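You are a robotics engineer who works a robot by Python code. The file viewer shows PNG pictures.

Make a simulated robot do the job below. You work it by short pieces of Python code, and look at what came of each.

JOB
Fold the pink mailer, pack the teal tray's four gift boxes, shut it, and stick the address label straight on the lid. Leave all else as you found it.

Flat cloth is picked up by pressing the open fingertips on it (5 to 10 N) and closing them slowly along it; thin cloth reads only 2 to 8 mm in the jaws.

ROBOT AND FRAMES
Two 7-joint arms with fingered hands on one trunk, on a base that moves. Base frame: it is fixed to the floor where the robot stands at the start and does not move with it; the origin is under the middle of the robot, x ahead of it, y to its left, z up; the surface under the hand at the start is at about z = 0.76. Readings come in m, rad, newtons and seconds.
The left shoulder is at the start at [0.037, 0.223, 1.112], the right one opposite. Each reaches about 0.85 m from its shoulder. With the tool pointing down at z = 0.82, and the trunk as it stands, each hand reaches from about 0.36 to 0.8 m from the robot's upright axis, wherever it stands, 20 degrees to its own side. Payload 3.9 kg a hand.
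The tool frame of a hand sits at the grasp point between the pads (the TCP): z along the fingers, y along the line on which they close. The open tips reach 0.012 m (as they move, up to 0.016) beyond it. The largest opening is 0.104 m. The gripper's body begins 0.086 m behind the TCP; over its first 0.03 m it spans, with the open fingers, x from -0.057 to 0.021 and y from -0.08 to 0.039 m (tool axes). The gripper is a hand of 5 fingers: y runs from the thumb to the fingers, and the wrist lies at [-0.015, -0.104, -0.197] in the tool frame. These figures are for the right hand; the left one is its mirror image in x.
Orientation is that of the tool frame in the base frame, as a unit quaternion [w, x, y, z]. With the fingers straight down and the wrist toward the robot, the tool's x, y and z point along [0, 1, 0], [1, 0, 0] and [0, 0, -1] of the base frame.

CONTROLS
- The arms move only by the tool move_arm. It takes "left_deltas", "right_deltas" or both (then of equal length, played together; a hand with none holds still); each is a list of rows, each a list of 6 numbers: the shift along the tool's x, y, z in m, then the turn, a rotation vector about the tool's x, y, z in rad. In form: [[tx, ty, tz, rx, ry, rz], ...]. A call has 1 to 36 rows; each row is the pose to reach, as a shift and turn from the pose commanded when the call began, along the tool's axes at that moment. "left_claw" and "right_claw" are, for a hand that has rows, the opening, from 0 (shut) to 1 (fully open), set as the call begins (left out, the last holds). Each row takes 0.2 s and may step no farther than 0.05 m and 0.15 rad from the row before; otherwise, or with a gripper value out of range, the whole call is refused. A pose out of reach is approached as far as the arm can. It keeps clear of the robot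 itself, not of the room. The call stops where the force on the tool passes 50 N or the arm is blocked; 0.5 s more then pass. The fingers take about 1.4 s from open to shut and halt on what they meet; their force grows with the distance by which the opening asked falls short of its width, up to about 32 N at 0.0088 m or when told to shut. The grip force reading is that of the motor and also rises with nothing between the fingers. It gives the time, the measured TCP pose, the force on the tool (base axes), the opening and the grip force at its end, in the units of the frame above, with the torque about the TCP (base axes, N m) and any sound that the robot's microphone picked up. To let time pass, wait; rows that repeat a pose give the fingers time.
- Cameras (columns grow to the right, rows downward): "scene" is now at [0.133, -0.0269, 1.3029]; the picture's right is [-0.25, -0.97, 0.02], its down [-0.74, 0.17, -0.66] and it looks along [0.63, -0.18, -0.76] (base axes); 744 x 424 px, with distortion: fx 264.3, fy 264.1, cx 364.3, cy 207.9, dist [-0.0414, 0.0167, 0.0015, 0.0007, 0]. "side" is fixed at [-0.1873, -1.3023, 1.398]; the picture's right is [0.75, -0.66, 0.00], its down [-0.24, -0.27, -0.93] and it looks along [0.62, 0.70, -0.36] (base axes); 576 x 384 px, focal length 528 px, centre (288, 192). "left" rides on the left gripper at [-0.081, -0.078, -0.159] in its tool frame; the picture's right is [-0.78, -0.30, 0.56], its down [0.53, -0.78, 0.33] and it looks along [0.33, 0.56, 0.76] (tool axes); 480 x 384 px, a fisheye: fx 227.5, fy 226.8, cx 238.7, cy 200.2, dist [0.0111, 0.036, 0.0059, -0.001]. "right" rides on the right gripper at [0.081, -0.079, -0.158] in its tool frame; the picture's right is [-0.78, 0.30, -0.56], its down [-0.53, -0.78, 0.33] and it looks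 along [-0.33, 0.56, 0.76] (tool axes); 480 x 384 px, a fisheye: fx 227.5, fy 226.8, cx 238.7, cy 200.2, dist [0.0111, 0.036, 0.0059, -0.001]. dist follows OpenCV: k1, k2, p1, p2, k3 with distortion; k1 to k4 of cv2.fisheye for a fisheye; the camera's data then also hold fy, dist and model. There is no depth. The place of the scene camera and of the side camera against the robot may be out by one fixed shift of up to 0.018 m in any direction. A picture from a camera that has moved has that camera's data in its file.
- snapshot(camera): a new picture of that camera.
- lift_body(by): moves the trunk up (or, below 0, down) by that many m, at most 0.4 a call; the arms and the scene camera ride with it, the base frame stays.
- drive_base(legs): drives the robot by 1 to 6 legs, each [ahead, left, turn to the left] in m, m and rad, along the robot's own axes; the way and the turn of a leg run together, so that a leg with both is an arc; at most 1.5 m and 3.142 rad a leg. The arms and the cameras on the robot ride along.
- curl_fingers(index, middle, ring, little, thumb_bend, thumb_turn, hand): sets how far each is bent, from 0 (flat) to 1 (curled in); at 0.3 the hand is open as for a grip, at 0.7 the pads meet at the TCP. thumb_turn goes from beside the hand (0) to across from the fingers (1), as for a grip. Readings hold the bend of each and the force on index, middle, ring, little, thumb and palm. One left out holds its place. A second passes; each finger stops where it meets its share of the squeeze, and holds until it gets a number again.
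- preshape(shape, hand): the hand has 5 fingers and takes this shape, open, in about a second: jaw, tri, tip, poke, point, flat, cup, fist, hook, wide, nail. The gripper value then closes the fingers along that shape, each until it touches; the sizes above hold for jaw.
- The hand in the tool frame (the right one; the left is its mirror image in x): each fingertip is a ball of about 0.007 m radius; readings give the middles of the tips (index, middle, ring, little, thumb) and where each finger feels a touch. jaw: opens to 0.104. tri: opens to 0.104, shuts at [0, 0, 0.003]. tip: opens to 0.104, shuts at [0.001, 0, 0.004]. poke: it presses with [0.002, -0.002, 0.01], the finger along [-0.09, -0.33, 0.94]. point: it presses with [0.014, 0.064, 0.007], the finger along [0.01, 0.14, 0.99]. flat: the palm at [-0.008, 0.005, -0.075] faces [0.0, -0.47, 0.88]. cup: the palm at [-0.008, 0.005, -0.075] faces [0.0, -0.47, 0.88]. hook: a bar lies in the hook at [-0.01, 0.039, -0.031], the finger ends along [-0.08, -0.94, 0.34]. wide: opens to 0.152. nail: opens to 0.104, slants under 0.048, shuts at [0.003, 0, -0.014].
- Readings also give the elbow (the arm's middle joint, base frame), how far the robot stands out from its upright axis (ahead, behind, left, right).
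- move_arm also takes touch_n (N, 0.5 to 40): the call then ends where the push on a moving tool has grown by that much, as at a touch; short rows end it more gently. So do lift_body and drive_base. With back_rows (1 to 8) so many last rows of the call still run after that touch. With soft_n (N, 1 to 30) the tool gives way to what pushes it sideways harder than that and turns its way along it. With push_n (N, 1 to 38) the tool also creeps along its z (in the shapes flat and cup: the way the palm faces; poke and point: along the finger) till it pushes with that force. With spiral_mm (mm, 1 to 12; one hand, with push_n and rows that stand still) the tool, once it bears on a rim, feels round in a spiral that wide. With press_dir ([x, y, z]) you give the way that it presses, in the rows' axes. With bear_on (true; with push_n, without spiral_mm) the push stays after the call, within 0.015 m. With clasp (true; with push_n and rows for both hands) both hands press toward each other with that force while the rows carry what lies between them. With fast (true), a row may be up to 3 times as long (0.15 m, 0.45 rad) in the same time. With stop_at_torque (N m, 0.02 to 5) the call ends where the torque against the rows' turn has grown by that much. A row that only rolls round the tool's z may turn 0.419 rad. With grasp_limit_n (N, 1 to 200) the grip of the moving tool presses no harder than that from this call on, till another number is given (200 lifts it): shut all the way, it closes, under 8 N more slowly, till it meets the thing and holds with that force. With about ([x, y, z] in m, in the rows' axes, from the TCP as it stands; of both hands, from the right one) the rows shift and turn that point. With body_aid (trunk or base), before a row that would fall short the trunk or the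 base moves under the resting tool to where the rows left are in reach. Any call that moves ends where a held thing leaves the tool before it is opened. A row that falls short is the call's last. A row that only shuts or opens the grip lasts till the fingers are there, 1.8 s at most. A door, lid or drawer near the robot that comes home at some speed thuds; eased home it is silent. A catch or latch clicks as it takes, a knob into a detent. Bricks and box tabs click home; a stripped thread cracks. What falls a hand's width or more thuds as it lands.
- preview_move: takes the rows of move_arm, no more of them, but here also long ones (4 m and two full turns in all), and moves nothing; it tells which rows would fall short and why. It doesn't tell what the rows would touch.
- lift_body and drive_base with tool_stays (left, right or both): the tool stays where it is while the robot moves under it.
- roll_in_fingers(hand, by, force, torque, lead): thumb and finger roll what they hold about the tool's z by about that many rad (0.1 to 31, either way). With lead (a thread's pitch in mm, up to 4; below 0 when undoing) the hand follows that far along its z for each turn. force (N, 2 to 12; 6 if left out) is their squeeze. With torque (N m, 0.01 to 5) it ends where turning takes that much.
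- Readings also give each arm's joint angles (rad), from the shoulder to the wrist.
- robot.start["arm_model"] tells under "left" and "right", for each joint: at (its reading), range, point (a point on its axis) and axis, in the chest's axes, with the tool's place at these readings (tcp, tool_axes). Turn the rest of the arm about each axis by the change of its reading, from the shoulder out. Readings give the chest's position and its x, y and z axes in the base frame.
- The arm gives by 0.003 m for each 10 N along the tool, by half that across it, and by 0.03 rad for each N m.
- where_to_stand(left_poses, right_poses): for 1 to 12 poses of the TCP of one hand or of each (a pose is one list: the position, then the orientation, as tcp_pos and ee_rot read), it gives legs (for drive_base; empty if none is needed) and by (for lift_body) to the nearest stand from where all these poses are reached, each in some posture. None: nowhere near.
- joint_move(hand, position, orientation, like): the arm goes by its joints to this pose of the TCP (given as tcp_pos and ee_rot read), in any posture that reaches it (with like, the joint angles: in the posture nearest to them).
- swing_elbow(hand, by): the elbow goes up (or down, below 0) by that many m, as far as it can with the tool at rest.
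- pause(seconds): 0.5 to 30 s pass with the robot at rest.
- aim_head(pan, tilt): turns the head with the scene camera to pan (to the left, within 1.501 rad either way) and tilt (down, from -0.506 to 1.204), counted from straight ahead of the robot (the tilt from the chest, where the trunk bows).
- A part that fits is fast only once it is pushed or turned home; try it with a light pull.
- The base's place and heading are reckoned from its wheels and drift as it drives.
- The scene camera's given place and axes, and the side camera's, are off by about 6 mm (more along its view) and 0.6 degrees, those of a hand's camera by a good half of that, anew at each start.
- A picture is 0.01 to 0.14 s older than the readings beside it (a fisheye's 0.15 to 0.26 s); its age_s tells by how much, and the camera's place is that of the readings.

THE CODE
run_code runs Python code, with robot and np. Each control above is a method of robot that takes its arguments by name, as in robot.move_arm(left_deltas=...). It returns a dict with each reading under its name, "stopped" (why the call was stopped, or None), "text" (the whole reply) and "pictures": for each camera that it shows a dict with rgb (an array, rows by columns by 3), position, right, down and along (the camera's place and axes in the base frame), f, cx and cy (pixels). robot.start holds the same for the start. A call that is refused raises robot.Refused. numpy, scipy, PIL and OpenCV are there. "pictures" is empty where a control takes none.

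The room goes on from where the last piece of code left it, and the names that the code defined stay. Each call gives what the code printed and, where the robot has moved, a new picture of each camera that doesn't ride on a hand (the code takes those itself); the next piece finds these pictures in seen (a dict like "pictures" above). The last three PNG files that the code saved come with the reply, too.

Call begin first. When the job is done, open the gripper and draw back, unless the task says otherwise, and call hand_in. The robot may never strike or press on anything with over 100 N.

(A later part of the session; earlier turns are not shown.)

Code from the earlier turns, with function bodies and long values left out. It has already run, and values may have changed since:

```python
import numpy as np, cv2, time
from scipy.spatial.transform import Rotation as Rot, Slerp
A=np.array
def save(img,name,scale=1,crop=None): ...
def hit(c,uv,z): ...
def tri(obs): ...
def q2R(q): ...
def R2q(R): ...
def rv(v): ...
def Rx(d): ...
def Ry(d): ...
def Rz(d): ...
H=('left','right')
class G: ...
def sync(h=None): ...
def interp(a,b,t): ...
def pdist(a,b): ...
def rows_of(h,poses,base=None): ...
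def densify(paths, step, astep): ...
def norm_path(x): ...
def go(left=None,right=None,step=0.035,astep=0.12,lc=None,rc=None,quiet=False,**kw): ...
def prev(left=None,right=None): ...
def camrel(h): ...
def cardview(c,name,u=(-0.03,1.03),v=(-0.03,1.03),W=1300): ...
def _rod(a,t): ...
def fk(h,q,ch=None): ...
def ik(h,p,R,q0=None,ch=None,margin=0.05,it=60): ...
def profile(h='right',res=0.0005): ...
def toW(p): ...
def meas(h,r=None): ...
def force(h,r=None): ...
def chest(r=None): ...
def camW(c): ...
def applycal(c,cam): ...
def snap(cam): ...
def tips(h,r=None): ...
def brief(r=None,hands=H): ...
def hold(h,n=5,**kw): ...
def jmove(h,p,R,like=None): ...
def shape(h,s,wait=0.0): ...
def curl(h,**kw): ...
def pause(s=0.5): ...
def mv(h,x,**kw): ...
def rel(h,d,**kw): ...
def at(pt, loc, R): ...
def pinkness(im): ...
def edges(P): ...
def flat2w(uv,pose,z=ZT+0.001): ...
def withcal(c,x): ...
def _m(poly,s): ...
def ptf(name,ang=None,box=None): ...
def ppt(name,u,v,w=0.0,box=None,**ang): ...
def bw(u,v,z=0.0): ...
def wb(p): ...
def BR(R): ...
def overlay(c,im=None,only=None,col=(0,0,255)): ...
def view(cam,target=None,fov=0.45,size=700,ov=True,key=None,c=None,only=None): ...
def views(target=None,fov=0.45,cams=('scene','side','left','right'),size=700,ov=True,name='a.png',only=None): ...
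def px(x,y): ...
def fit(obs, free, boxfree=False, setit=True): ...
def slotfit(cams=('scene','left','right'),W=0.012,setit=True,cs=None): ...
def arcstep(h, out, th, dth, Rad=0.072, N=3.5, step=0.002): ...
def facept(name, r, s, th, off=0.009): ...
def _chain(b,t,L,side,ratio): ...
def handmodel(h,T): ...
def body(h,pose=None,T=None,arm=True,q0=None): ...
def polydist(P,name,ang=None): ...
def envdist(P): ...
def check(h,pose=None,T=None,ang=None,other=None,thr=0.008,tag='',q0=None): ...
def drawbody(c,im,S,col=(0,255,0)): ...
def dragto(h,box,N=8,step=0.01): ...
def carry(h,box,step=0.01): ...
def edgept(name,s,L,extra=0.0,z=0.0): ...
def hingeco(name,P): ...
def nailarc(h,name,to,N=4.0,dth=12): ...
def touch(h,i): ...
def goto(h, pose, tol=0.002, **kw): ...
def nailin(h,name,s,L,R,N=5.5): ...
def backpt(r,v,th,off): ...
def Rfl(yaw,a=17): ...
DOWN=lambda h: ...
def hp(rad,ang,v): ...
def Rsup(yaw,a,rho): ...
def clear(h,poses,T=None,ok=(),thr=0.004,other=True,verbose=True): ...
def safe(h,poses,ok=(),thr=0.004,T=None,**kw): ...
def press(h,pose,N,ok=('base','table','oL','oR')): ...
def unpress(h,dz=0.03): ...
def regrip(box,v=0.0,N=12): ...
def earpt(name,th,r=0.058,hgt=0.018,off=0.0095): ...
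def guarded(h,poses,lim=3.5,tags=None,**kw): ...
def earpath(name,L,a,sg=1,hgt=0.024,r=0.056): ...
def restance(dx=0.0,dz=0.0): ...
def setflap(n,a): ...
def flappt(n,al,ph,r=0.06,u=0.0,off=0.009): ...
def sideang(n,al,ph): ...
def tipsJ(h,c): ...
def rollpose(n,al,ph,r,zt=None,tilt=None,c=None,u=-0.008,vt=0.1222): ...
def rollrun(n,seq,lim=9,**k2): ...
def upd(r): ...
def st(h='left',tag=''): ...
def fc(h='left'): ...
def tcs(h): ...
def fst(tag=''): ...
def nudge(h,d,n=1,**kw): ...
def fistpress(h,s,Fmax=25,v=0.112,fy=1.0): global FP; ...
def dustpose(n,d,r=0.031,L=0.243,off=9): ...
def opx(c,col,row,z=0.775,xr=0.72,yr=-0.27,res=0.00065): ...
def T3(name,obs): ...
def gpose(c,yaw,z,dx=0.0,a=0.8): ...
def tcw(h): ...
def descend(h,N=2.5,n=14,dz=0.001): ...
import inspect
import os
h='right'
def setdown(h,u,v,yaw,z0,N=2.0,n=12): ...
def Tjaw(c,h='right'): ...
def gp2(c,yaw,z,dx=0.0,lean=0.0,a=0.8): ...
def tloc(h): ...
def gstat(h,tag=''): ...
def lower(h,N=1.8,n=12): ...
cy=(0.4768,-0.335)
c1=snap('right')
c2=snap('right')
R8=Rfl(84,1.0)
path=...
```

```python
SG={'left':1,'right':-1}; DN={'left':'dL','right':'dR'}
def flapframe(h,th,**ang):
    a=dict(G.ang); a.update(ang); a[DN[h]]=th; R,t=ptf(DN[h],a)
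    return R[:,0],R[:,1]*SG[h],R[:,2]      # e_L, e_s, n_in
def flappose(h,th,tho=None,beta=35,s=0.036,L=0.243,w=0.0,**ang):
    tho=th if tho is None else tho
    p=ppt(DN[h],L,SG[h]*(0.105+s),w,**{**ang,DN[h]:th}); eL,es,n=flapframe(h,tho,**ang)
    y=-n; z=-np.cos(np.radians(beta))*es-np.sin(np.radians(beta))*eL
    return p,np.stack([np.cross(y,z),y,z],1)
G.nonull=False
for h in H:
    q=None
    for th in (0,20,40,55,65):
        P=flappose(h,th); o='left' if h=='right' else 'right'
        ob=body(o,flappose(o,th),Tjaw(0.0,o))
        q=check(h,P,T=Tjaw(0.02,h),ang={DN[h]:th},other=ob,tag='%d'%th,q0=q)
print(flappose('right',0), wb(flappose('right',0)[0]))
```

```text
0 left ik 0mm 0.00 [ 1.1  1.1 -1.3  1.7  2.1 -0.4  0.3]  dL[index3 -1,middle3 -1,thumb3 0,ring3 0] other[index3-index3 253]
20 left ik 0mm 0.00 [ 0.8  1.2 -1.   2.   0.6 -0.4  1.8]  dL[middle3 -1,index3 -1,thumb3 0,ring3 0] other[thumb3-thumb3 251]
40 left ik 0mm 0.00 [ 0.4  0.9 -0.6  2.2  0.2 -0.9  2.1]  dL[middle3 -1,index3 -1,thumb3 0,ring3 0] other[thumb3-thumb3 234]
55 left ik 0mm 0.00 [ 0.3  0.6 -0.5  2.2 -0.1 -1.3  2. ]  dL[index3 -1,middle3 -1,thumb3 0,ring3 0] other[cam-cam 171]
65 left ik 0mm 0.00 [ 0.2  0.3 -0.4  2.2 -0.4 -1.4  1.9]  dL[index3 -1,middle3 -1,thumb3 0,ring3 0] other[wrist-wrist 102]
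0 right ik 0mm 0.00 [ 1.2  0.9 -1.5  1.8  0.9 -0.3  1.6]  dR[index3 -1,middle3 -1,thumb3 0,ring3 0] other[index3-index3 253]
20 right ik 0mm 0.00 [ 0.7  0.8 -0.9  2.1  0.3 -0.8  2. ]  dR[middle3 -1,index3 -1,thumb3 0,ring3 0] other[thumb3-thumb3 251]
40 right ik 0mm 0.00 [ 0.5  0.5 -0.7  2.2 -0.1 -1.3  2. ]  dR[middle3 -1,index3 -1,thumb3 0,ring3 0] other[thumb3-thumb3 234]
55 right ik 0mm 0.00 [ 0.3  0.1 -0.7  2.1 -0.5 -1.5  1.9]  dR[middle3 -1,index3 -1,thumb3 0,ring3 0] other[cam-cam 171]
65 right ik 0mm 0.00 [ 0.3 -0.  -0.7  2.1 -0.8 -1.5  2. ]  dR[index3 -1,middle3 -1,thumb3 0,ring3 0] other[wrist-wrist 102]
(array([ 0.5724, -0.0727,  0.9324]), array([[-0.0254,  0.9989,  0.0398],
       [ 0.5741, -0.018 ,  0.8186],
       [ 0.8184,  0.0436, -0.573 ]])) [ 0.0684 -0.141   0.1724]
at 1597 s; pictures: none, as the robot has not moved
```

```python
def back(P,d): return (P[0]-P[1][:,2]*d,P[1])
pre={h:back(flappose(h,G.ang[DN[h]]),0.085) for h in H}
for h in H:
    s=SG[h]; mid=(bw(-0.02,s*0.235,0.225),interp(G.cmd[h],pre[h],0.6)[1])
    print(h,clear(h,[mid,pre[h]])); 
    safe(h,[mid,pre[h]],**{('lc' if h=='left' else 'rc'):0.35}); print(np.round(G.r[h+'_joint angles'],2))
P={h:[flappose(h,t) for t in (G.ang[DN[h]],20,40,55,65)] for h in H}
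r=prev(left=P['left'],right=P['right'])
views(bw(0.06,0,0.15),0.5,name='a.png')
```

```text
clear left 
left True
[ 1.59  1.29 -1.78  1.65  2.57 -0.45 -0.04]
clear right 
right True
[ 1.6   1.02 -1.78  1.68  2.35 -0.35  0.22]
every row is in reach
left fingertips at the last pose, as now bent (base frame): [[0.682, 0.235, 0.933], [0.675, 0.242, 0.919], [0.667, 0.249, 0.908], [0.653, 0.262, 0.901], [0.648, 0.197, 0.928]]
right fingertips at the last pose, as now bent (base frame): [[0.617, -0.04, 0.935], [0.609, -0.042, 0.92], [0.598, -0.046, 0.909], [0.58, -0.051, 0.903], [0.604, 0.009, 0.929]]
at 1604 s; pictures: scene, side, a.png
```

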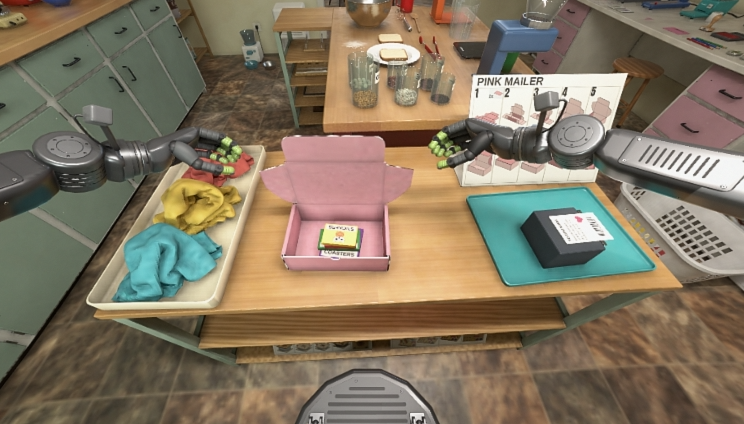

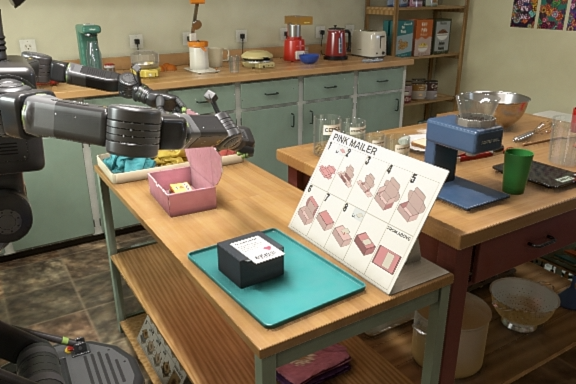

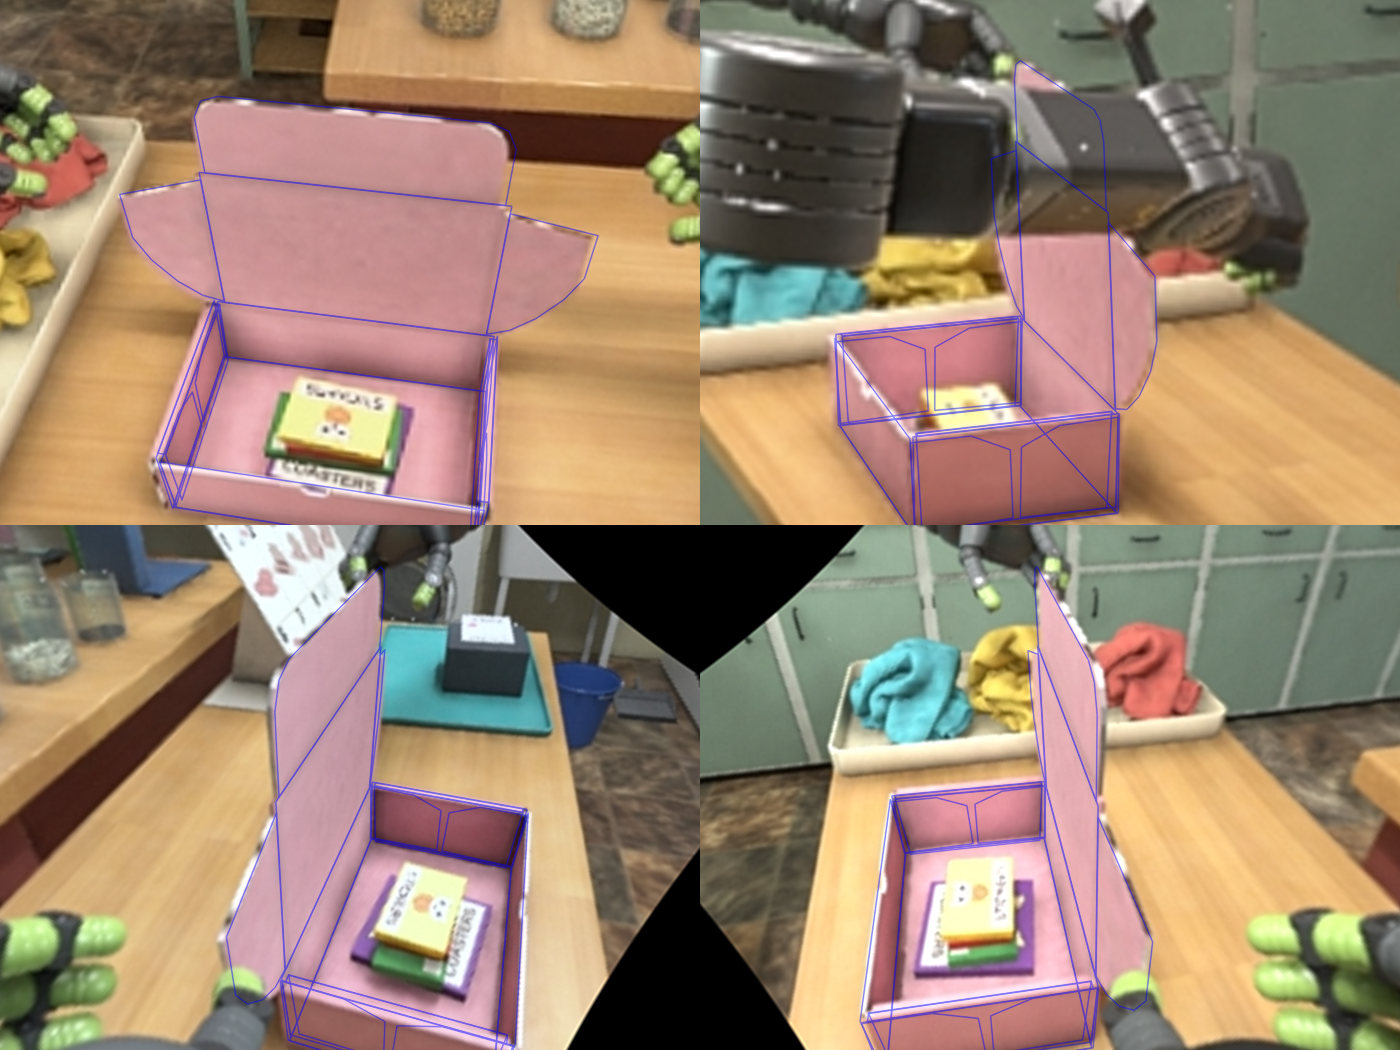

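```python
def both(tag=''):
    print(tag,' | '.join('%s ff=%s F=%s w=%.4f'%(h[0],G.r[h+'_finger forces'],np.round(force(h),1),G.r[h+'_gripper_width']) for h in H))
P0={h:flappose(h,G.ang[DN[h]]) for h in H}
go(left=P0['left'],right=P0['right'],step=0.01,quiet=True); both('in')
for h in H: print(pdist(P0[h],meas(h)))
r=upd(robot.move_arm(left_deltas=[[0]*6]*8,right_deltas=[[0]*6]*8,left_claw=0.0,right_claw=0.0,grasp_limit_n=15)); both('shut')
for h in H: print(tcs(h))
views(bw(0.06,0,0.15),0.5,name='a.png')
```

```text
in l ff=[0.0, 0.1, 0.0, 0.0, 0.1, 0.0] F=[ 0.9 -0.1  0.1] w=0.0374 | r ff=[0.1, 0.1, 0.0, 0.1, 0.0, 0.1] F=[ 0.4  0.2 -0.1] w=0.0362
(np.float64(0.002766968840323405), np.float64(0.0030810733231410497))
(np.float64(0.0007682299821337971), np.float64(0.004973558697275524))
shut l ff=[9.5, 3.6, 0.5, 0.0, 13.1, 0.0] F=[ 1.3 -1.8  1.4] w=0.0000 | r ff=[8.2, 2.3, 2.6, 0.0, 13.2, 0.1] F=[ 0.7  0.7 -0.1] w=0.0006
[[0.0671, 0.1369, 0.1719], [0.0679, 0.1458, 0.1604], [0.068, 0.1581, 0.1489], None, [0.0644, 0.1408, 0.1692]]
[[0.0746, -0.1342, 0.1754], [0.0747, -0.1443, 0.1623], [0.0761, -0.1556, 0.1504], None, [0.0711, -0.1393, 0.1715]]
at 1610 s; pictures: scene, side, a.png
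```

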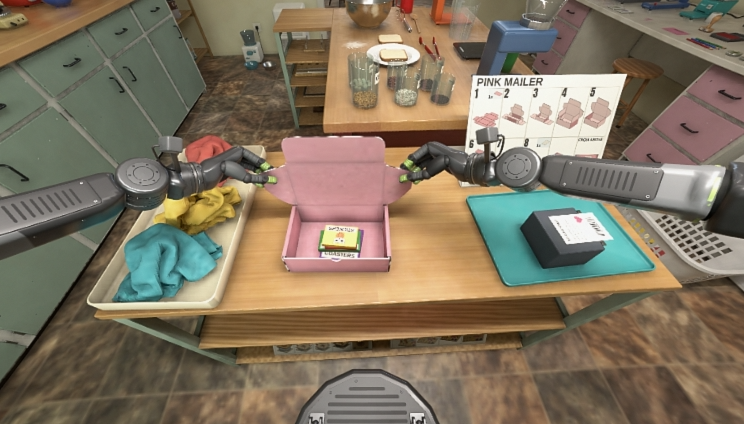

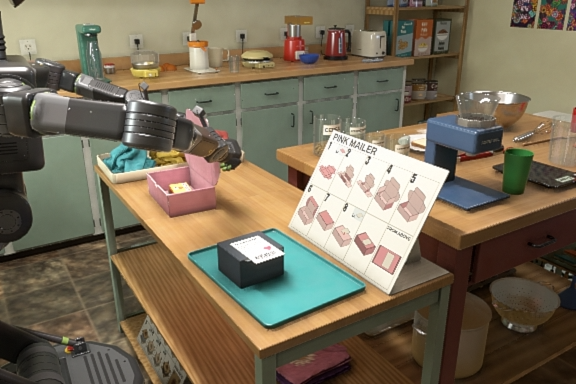

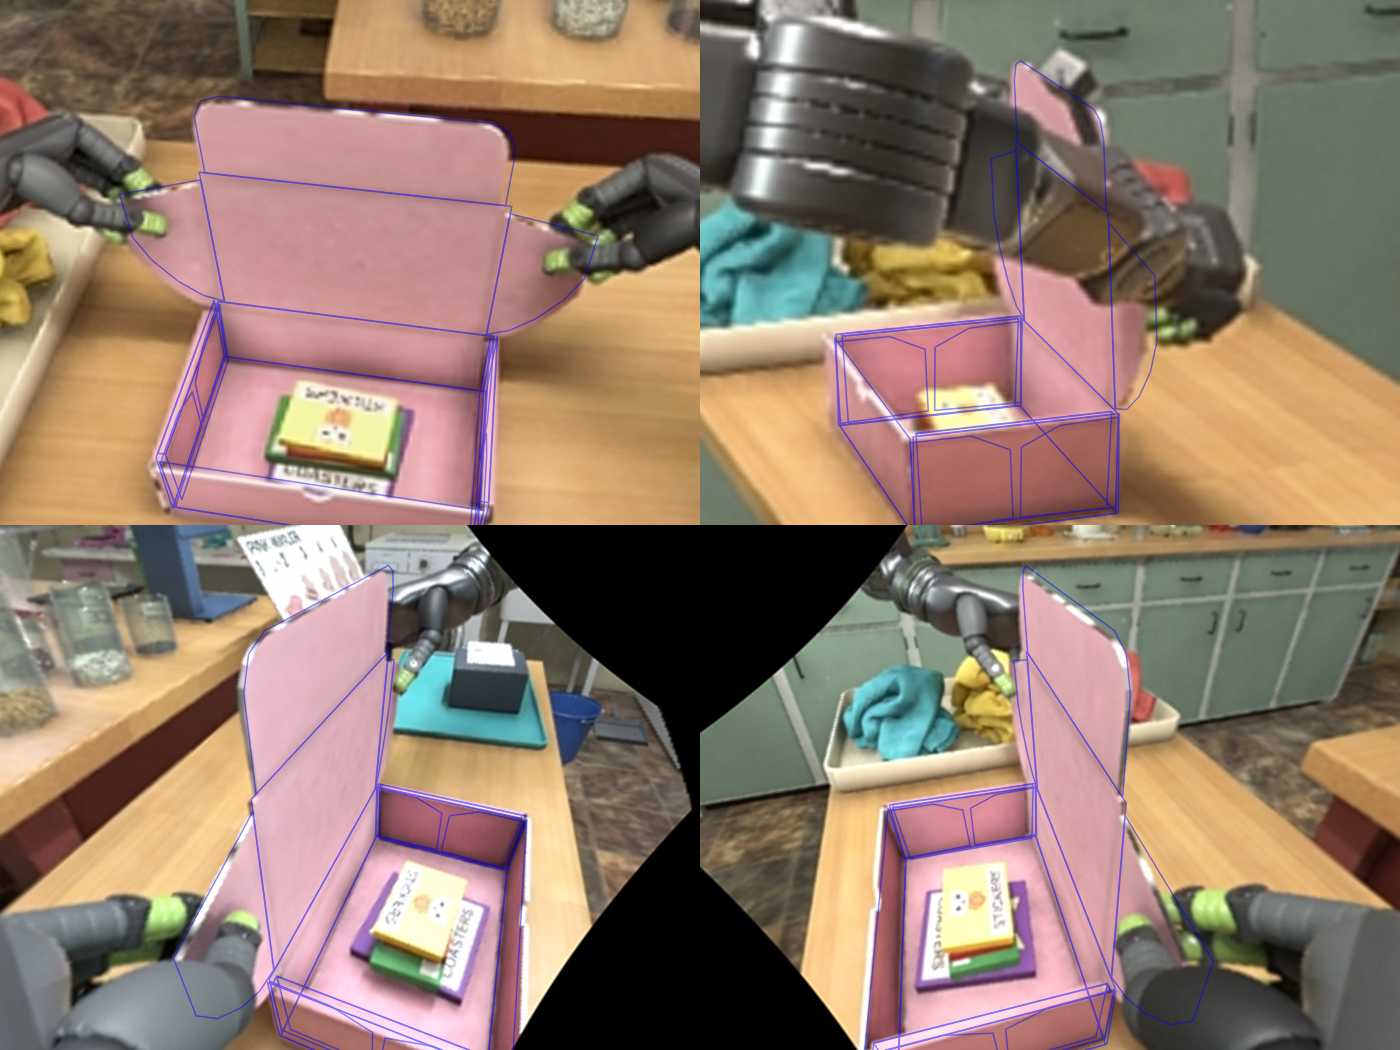

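```python
def flapmove(a,b,n,**kw):
    # a,b: dict h->(th,tho)
    P={h:[flappose(h,*(A(a[h])+(A(b[h])-A(a[h]))*(j+1)/n),**kw) for j in range(n)] for h in H}
    go(left=P['left'],right=P['right'],step=0.01,astep=0.06,quiet=True)
cur={'left':(2,2),'right':(-9,-9)}
for tgt,n in (((5,13),8),((18,27),6),((32,40),6)):
    b={h:tgt for h in H}; flapmove(cur,b,n); cur=b; both(str(tgt))
    if max(np.linalg.norm(force(h)) for h in H)>10: break
views(bw(0.04,0,0.13),0.45,name='a.png',ov=False)
```

```text
(5, 13) l ff=[8.9, 4.0, 1.3, 0.0, 13.8, 0.1] F=[ 0.1 -3.6  0.6] w=0.0000 | r ff=[6.2, 2.6, 4.0, 0.0, 13.5, 0.0] F=[-0.6  4.6  0.6] w=0.0005
!! left off by 0.0037 m 0.085 rad
!! right off by 0.0040 m 0.154 rad
(18, 27) l ff=[8.4, 4.0, 2.2, 0.1, 15.1, 0.1] F=[ 1.3 -4.4  0.4] w=0.0000 | r ff=[5.5, 2.8, 4.9, 0.0, 14.6, 0.1] F=[0.6 6.7 3.7] w=0.0005
!! left off by 0.0092 m 0.239 rad
!! right off by 0.0127 m 0.354 rad
(32, 40) l ff=[8.5, 4.2, 2.4, 0.0, 15.6, 0.0] F=[-0.1 -3.4  0.7] w=0.0000 | r ff=[5.9, 2.4, 5.1, 0.0, 14.7, 0.0] F=[-0.4  5.5  5.1] w=0.0005
at 1614 s; pictures: scene, side, a.png
```

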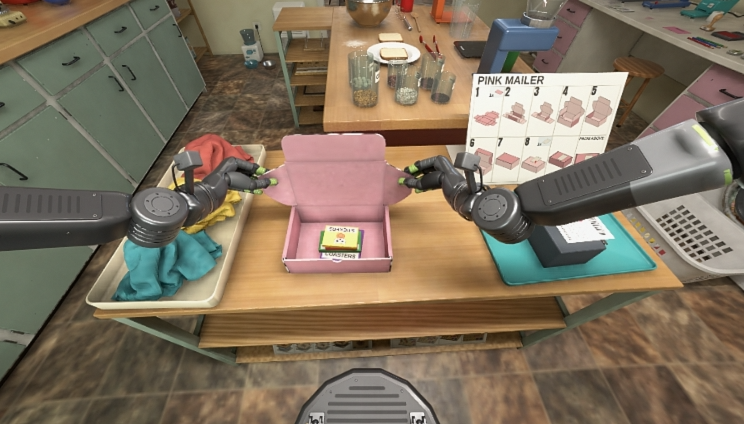

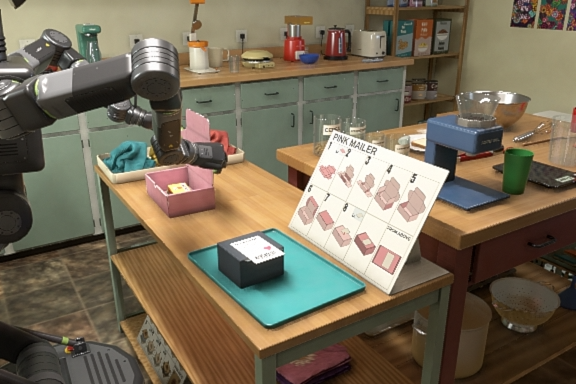

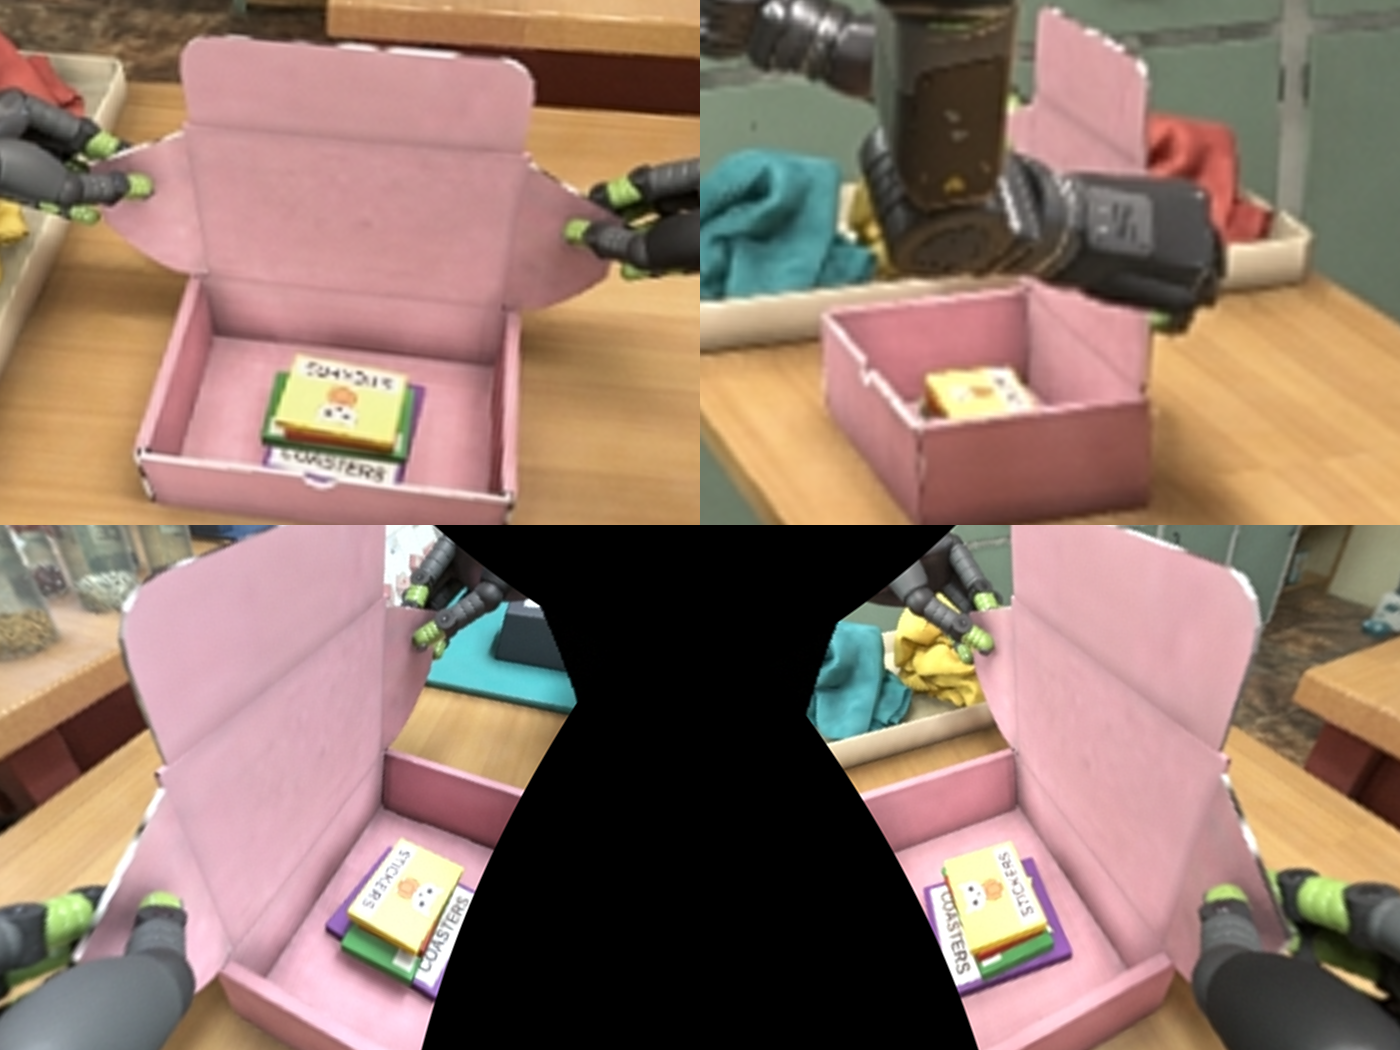

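```python
for h in H:
    print(h,np.round(G.r[h+'_joint angles'],2),wb(meas(h)[0]),wb(G.cmd[h][0]),Rot.from_matrix(meas(h)[1]@G.cmd[h][1].T).as_rotvec(degrees=True),tcs(h))
print([l for l in G.r['text'].split('\n') if 'allow' in l or 'short' in l or 'limit' in l]); print(chest())
```

```text
left [ 2.05  1.02 -2.58  2.05  2.77  0.54  0.16] [0.056  0.1418 0.1723] [0.0494 0.1355 0.1716] [  0.7792  -0.2573 -13.6712] [[0.0584, 0.1383, 0.173], [0.0556, 0.1472, 0.1631], [0.053, 0.1586, 0.1498], None, [0.0557, 0.1376, 0.1702]]
right [ 2.    0.58 -2.56  2.07  2.87  0.82  0.34] [ 0.0608 -0.1411  0.1725] [ 0.0494 -0.1355  0.1716] [-0.4653 -1.6886 20.1795] [[0.0636, -0.1353, 0.1767], [0.0604, -0.1455, 0.1625], [0.057, -0.1557, 0.149], None, [0.0595, -0.1371, 0.1717]]
['right hand out of reach, approached as far as the arm can: row 2 (row 2: joint 3, 5 at its end (1 is at the shoulder); short by 0.003 m and 0.052 rad)', "left joints allow a turn about the tool's z of: [5.934, 0.0]", "right joints allow a turn about the tool's z of: [0.0, -5.061]"]
(array([0.0284, 0.0028, 1.157 ]), array([[ 0.9985, -0.0021,  0.0541],
       [ 0.0021,  1.    ,  0.0011],
       [-0.0541, -0.001 ,  0.9985]]))
at 1614 s; pictures: none, as the robot has not moved
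```

```python
r=upd(robot.move_arm(left_deltas=[[0]*6]*5,right_deltas=[[0]*6]*5,left_claw=0.35,right_claw=0.35)); both('open')
for h in H: print(h,wb(meas(h)[0]),pdist(G.cmd[h],meas(h)))
d={h:G.cmd[h][1].T@(-meas(h)[1][:,2]) for h in H}
r=upd(robot.move_arm(**{h+'_deltas':[[float(x) for x in d[h]*0.01*(j+1)]+[0,0,0] for j in range(9)] for h in H})); both('back')
for h in H: print(h,wb(meas(h)[0]),np.round(G.r[h+'_joint angles'],2))
print(r['text'][:600])
sync()
views(bw(0.04,0,0.13),0.5,name='a.png',ov=True)
```

```text
open l ff=[0.0, 0.0, 0.1, 0.0, 0.0, 0.1] F=[-0.5 -0.2  0.7] w=0.0348 | r ff=[0.0, 0.0, 0.1, 0.0, 0.0, 0.0] F=[-0.2  0.5  0.6] w=0.0366
left [0.056  0.1414 0.1721] (np.float64(0.008873061385989584), np.float64(0.23903717659790116))
right [ 0.0609 -0.141   0.1728] (np.float64(0.012805302724549671), np.float64(0.35309452021796744))
back l ff=[0.0, 0.0, 0.1, 0.0, 0.0, 0.0] F=[-0.3  0.3 -0.3] w=0.0348 | r ff=[0.0, 0.0, 0.0, 0.1, 0.1, 0.0] F=[ 0.   0.3 -0.4] w=0.0366
left [0.0481 0.1736 0.1915] [ 2.15  1.18 -2.58  2.08  2.88  0.41 -0.02]
right [ 0.0577 -0.1857  0.1962] [ 2.11  0.77 -2.58  2.12  2.86  0.68  0.25]
clock: 1618.1
left_tcp_pos: [0.6864, 0.2662, 0.9515]
left_ee_rot: [0.384, 0.551, 0.686, -0.28]
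left_wrist_force: [-0.2, 0.3, -0.3]
left_wrist_torque: [0.05, 0.03, 0.01]
left_gripper_width: 0.0348
left_gripper_force: 0.0
left_shape: jaw
left_bend: [0.56, 0.56, 0.56, 0.56, 0.56, 1.0]
left_finger forces: [0.0, 0.0, 0.1, 0.0, 0.0, 0.0]
left_fingertips: [[-0.0057, 0.025, 0.004], [0.0106, 0.0253, 0.0046], [0.0269, 0.0262, -0.0007], [0.0432, 0.0287, -0.0122], [-0.0001, -0.0271, 0.0032]]
left_joint angles: [2.152, 1.183, -2.58, 2.075, 2.88, 0.408, -0.021]
left_elbow: [0.3893, 0.6188, 1.2018]
left hand
at 1618 s; pictures: scene, side, a.png
```

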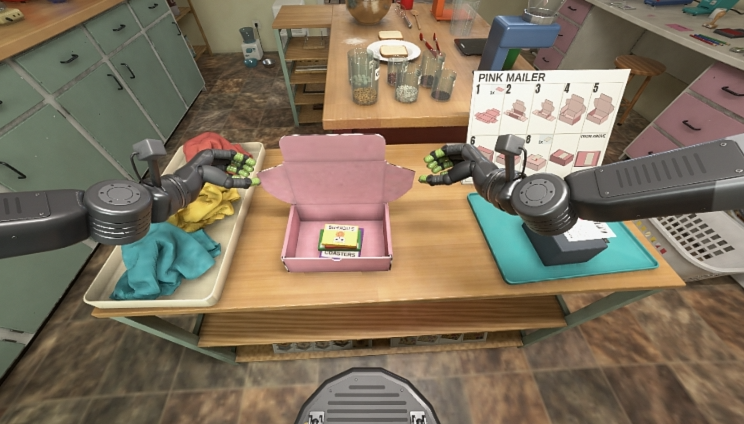

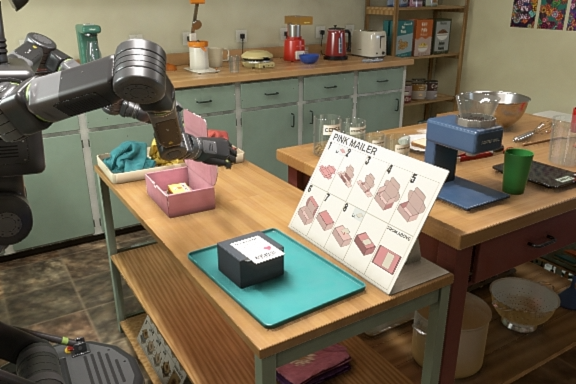

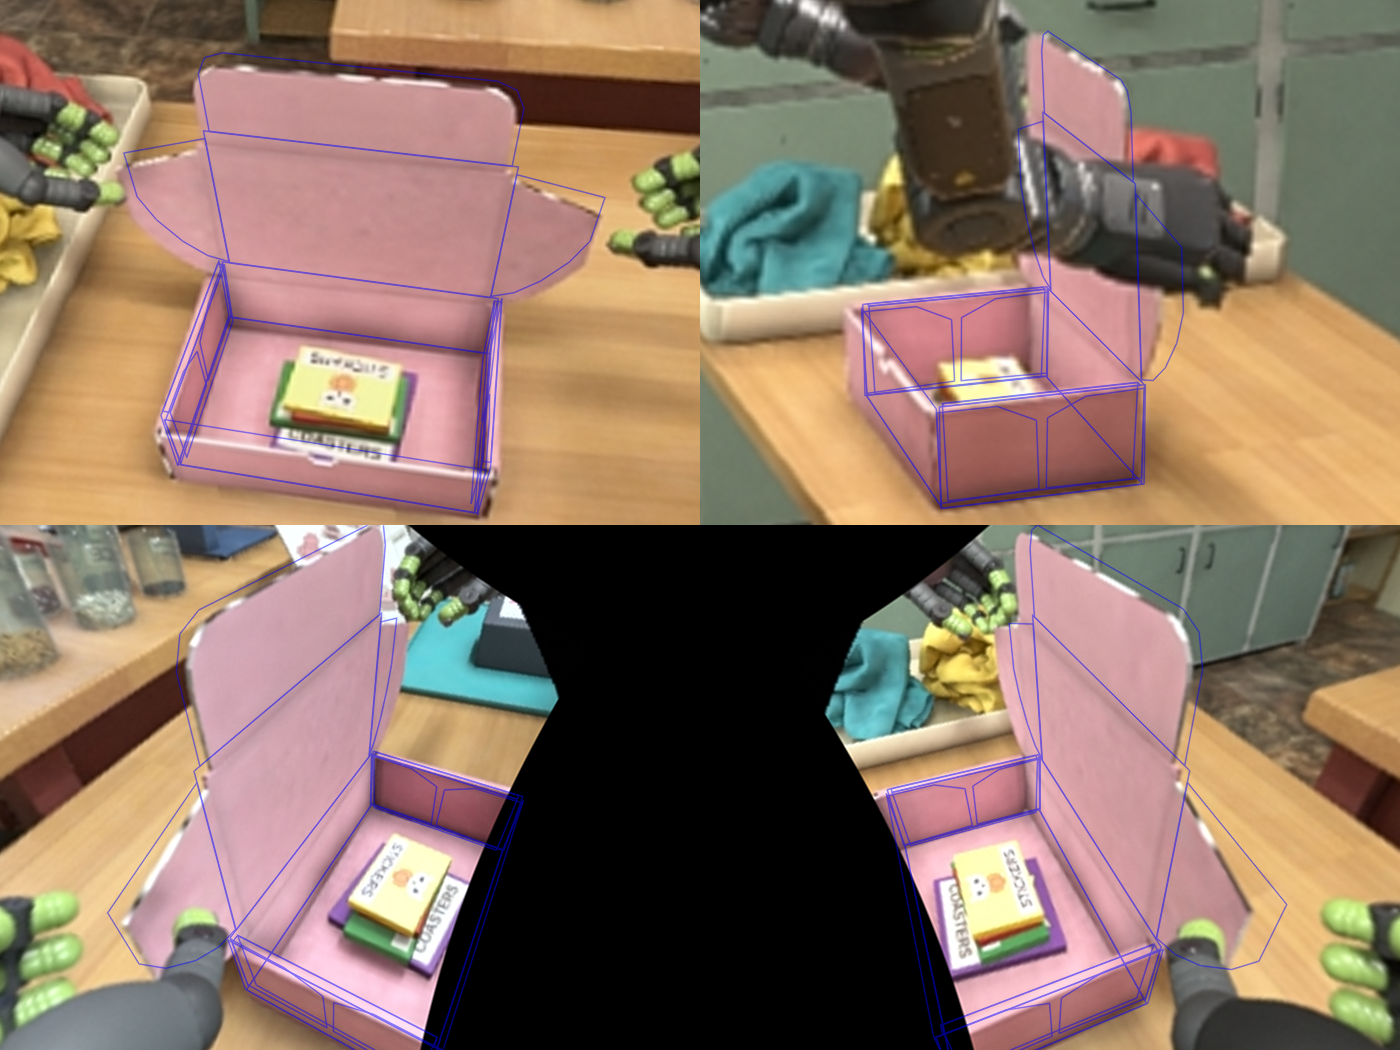

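```python
Rc={h:flappose(h,32,40)[1] for h in H}
tg={h:(G.cmd[h][0]+A([0,SG[h]*0.08,0.05]),Rz(-SG[h]*22)@Rc[h]) for h in H}
for h in H: G.cmd[h]=(G.cmd[h][0],Rc[h])
go(left=tg['left'],right=tg['right'],step=0.012,quiet=True)
for h in H: print(h,wb(meas(h)[0]),wb(tg[h][0]),pdist(tg[h],meas(h)),np.round(G.r[h+'_joint angles'],2))
print([l for l in G.r['text'].split('\n') if 'reach' in l]); sync()
for h in H:
    print(h)
    q=A([0.9,0.8,-1.1,2.0,0.4,-0.6,1.9])
    for th in (5,0,15,30,45,60,68):
        q,e1,e2,pts=ik(h,*flappose(h,th),q0=q,it=13); print(th,np.round(q,2),round(e1,4),round(e2,3),'elbow',wb(pts[3]))
```

```text
!! left off by 0.0199 m 0.235 rad
!! right off by 0.0265 m 0.345 rad
left [0.0664 0.251  0.2432] [0.0466 0.2535 0.2415] (np.float64(0.019947143684760225), np.float64(0.23483483181377318)) [ 2.1   1.31 -2.26  1.61  2.8  -0.52 -0.14]
right [ 0.0852 -0.2606  0.245 ] [ 0.0592 -0.2657  0.2462] (np.float64(0.026536591898229683), np.float64(0.34537619345127357)) [ 1.91  1.15 -2.04  1.76  2.53 -0.29  0.18]
[]
left
5 [ 1.43  1.21 -1.64  1.81  1.92 -0.23  0.61] 0.0 0.0 elbow [-0.3101  0.4518  0.3427]
0 [ 1.31  1.17 -1.47  1.73  2.14 -0.37  0.32] 0.0 0.0 elbow [-0.3047  0.4474  0.3272]
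15 [ 1.29  1.24 -1.5   1.96  0.81 -0.28  1.75] 0.0 0.0 elbow [-0.3258  0.4565  0.3309]
30 [ 0.97  1.21 -1.19  2.15  0.29 -0.67  2.27] 0.0 0.0 elbow [-0.334   0.4526  0.2966]
45 [ 0.89  1.09 -1.13  2.27  0.09 -1.1   2.48] 0.0 0.0 elbow [-0.3142  0.4351  0.265 ]
60 [ 0.87  0.89 -1.14  2.3  -0.03 -1.54  2.57] 0.0 0.0 elbow [-0.2778  0.3971  0.226 ]
68 [ 0.86  0.77 -1.14  2.28 -0.1  -1.75  2.59] 0.0 0.0 elbow [-0.2579  0.3682  0.2048]
right
5 [ 1.1   0.93 -1.24  1.96  0.74 -0.52  1.7 ] 0.0 0.0 elbow [-0.2392 -0.5442  0.272 ]
0 [ 1.21  0.94 -1.36  1.89  0.97 -0.41  1.49] 0.0 0.0 elbow [-0.2315 -0.5454  0.2913]
15 [ 0.95  0.89 -1.11  2.08  0.42 -0.75  1.98] 0.0 0.0 elbow [-0.2468 -0.5354  0.242 ]
30 [ 0.84  0.76 -1.05  2.19  0.13 -1.14  2.2 ] 0.0 0.0 elbow [-0.2427 -0.5054  0.2025]
45 [ 0.8   0.57 -1.07  2.22 -0.1  -1.52  2.32] 0.0 0.0 elbow [-0.228  -0.4554  0.1685]
60 [ 0.79  0.37 -1.11  2.15 -0.31 -1.84  2.39] 0.0 0.0 elbow [-0.2132 -0.393   0.1457]
68 [ 0.77  0.25 -1.1   2.08 -0.43 -1.96  2.39] 0.0018 0.008 elbow [-0.2127 -0.3553  0.1336]
at 1620 s; pictures: scene, side
```

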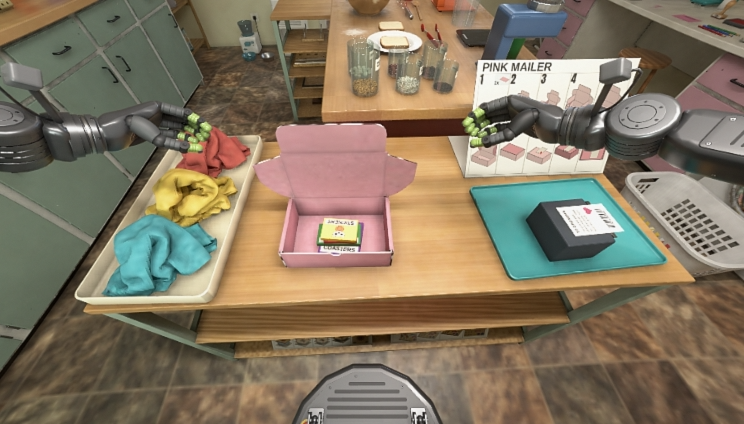

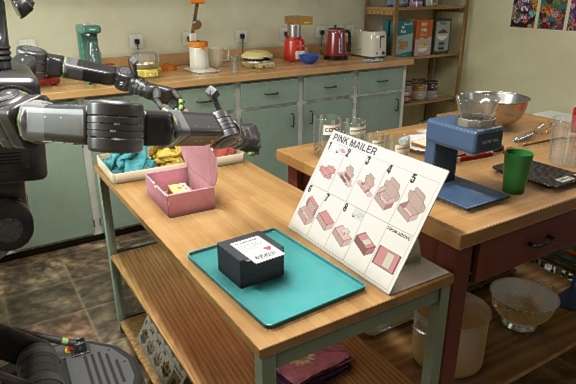

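```python
cp,cR=chest(); print(cp,cR[:,0], G.r['trunk travel'] if 'trunk travel' in G.r else '', [ (k,G.r[k]) for k in G.r if k.startswith('robot') or k.startswith('stands')])
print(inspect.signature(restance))
for dx,dy,dz in ((0,0,0),(-0.05,0.07,0),(-0.05,0.07,-0.06),(-0.1,0.07,0)):
  for beta in (35,50):
    ch=(cp+A([dx,dy,dz]),cR); print(dx,dy,dz,beta)
    for h in H:
        q=A([0.9,0.8,-1.1,2.0,0.4,-0.6,1.9]); s=''
        for th in (15,0,30,65):
            q,e1,e2,pts=ik(h,*flappose(h,th,beta=beta),q0=q,ch=ch,it=13); s+=' %d:%s%s'%(th,np.round(q,1),'!' if e1>0.002 else '')
        print('  ',h[0],s)
```

```text
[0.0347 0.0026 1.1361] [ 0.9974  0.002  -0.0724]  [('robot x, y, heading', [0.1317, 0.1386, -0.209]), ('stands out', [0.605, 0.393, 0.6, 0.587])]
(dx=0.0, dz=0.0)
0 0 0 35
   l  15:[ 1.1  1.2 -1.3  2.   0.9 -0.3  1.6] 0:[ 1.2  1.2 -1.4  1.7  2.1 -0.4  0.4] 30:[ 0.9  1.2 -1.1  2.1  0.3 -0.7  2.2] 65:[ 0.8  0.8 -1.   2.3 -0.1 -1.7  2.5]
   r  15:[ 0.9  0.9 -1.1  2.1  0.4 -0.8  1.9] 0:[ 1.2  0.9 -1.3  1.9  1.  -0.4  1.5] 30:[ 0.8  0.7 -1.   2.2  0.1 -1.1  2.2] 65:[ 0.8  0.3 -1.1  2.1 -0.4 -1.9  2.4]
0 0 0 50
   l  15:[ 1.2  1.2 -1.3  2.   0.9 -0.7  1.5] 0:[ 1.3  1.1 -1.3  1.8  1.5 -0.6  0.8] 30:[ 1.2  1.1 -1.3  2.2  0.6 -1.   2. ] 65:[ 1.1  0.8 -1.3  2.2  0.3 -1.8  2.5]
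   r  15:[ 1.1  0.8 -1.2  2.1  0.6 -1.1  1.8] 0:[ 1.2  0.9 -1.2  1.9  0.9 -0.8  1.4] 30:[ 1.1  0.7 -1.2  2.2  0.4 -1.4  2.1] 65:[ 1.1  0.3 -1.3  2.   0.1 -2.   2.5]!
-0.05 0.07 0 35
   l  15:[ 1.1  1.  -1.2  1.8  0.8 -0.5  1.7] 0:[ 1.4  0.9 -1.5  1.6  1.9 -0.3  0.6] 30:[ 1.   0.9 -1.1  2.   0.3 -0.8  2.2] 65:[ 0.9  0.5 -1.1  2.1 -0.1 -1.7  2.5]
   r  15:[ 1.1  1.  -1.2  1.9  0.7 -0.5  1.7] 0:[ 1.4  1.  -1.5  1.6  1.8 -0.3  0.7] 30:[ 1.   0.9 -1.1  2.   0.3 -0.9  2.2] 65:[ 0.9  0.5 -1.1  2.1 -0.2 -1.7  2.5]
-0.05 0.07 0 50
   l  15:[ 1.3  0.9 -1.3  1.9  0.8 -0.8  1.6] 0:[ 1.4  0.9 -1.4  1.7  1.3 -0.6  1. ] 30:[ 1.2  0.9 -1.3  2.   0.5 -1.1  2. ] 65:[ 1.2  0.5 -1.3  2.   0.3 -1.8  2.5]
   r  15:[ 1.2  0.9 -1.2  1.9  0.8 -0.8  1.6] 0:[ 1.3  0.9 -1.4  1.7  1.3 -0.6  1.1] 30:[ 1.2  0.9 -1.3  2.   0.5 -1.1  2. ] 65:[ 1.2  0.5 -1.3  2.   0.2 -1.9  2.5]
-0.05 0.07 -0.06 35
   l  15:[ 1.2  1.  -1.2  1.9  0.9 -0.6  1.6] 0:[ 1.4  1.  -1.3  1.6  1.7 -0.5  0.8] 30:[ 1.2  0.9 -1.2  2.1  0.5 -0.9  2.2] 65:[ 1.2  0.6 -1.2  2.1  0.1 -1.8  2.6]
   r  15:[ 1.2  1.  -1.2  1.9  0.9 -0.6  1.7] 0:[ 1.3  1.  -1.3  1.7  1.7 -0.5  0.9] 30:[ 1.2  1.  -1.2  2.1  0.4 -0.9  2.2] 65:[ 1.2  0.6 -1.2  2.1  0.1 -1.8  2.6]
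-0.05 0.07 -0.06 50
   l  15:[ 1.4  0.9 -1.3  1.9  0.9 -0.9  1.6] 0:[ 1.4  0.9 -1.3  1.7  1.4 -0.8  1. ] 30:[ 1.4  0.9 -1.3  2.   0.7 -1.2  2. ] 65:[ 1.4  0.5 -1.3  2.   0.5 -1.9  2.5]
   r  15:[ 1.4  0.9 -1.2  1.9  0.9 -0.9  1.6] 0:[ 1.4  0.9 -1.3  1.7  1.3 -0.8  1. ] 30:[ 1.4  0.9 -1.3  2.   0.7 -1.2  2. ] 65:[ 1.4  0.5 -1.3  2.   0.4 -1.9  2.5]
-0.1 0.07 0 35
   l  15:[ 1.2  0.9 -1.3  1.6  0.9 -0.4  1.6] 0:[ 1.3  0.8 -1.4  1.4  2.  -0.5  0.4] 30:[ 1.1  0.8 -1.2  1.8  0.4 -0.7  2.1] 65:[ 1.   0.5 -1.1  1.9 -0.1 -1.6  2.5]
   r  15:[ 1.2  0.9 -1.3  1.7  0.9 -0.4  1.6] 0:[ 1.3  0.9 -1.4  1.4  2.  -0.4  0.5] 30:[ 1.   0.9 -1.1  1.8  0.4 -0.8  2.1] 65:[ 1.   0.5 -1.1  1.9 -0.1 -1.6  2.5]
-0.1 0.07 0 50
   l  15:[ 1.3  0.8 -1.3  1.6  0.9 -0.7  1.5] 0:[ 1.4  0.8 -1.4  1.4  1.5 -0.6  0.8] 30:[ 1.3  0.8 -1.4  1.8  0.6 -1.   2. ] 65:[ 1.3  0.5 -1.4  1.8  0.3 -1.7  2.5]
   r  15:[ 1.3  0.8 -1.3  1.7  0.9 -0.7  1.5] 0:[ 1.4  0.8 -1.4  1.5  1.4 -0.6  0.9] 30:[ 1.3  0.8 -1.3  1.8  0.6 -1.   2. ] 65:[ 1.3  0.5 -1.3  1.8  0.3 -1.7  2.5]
at 1620 s; pictures: none, as the robot has not moved
```

```python
r=upd(robot.drive_base(legs=[[-0.06,0.07,0.0]])); sync(); print(r['stopped'],chest()[0])
BETA=50
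def off(h,P,d=0.10,dz=0.02): return (P[0]+A([0,SG[h]*d,dz]),P[1])
P={h:off(h,flappose(h,0,beta=BETA)) for h in H}
for h in H: print(clear(h,[P[h]]))
go(left=P['left'],right=P['right'],quiet=True)
for h in H:
    print(h,np.round(G.r[h+'_joint angles'],2),G.r[h+'_elbow'])
    upd(robot.swing_elbow(hand=h,by=-0.08)); print(h,np.round(G.r[h+'_joint angles'],2),G.r[h+'_elbow'])
for ths in ((5,10,15,20),(25,30,35,40),(45,50,55,62)):
    go(left=[off('left',flappose('left',t,beta=BETA)) for t in ths],right=[off('right',flappose('right',t,beta=BETA)) for t in ths],astep=0.06,quiet=True)
    print(ths[-1],[np.round(G.r[h+'_joint angles'],2) for h in H],[l for l in G.r['text'].split('\n') if 'reach' in l])
views(bw(0.04,0,0.13),0.5,name='a.png',ov=True)
```

```text
None [-0.0264  0.0713  1.136 ]
clear left 
True
clear right 
True
left [ 2.07  0.97 -2.3   1.54  2.49 -0.35  0.13] [0.4049, 0.6465, 1.195]
left [ 2.07  0.97 -2.3   1.54  2.49 -0.35  0.13] [0.4048, 0.647, 1.1939]
right [ 2.07  1.01 -2.28  1.59  2.32 -0.32  0.29] [0.19, -0.3033, 1.1867]
right [ 2.07  1.01 -2.28  1.59  2.32 -0.32  0.29] [0.19, -0.3033, 1.1867]
20 [array([ 2.14,  1.04, -2.3 ,  1.84,  0.96, -0.39,  1.85]), array([ 2.12,  1.07, -2.27,  1.88,  0.91, -0.44,  1.9 ])] []
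40 [array([ 1.94,  1.04, -2.04,  2.03,  0.61, -0.89,  2.36]), array([ 1.98,  1.04, -2.09,  2.06,  0.59, -0.93,  2.42])] []
62 [array([ 1.87,  0.86, -1.96,  2.09,  0.61, -1.4 ,  2.74]), array([ 1.9 ,  0.85, -2.  ,  2.1 ,  0.63, -1.43,  2.79])] []
at 1634 s; pictures: scene, side, a.png
```

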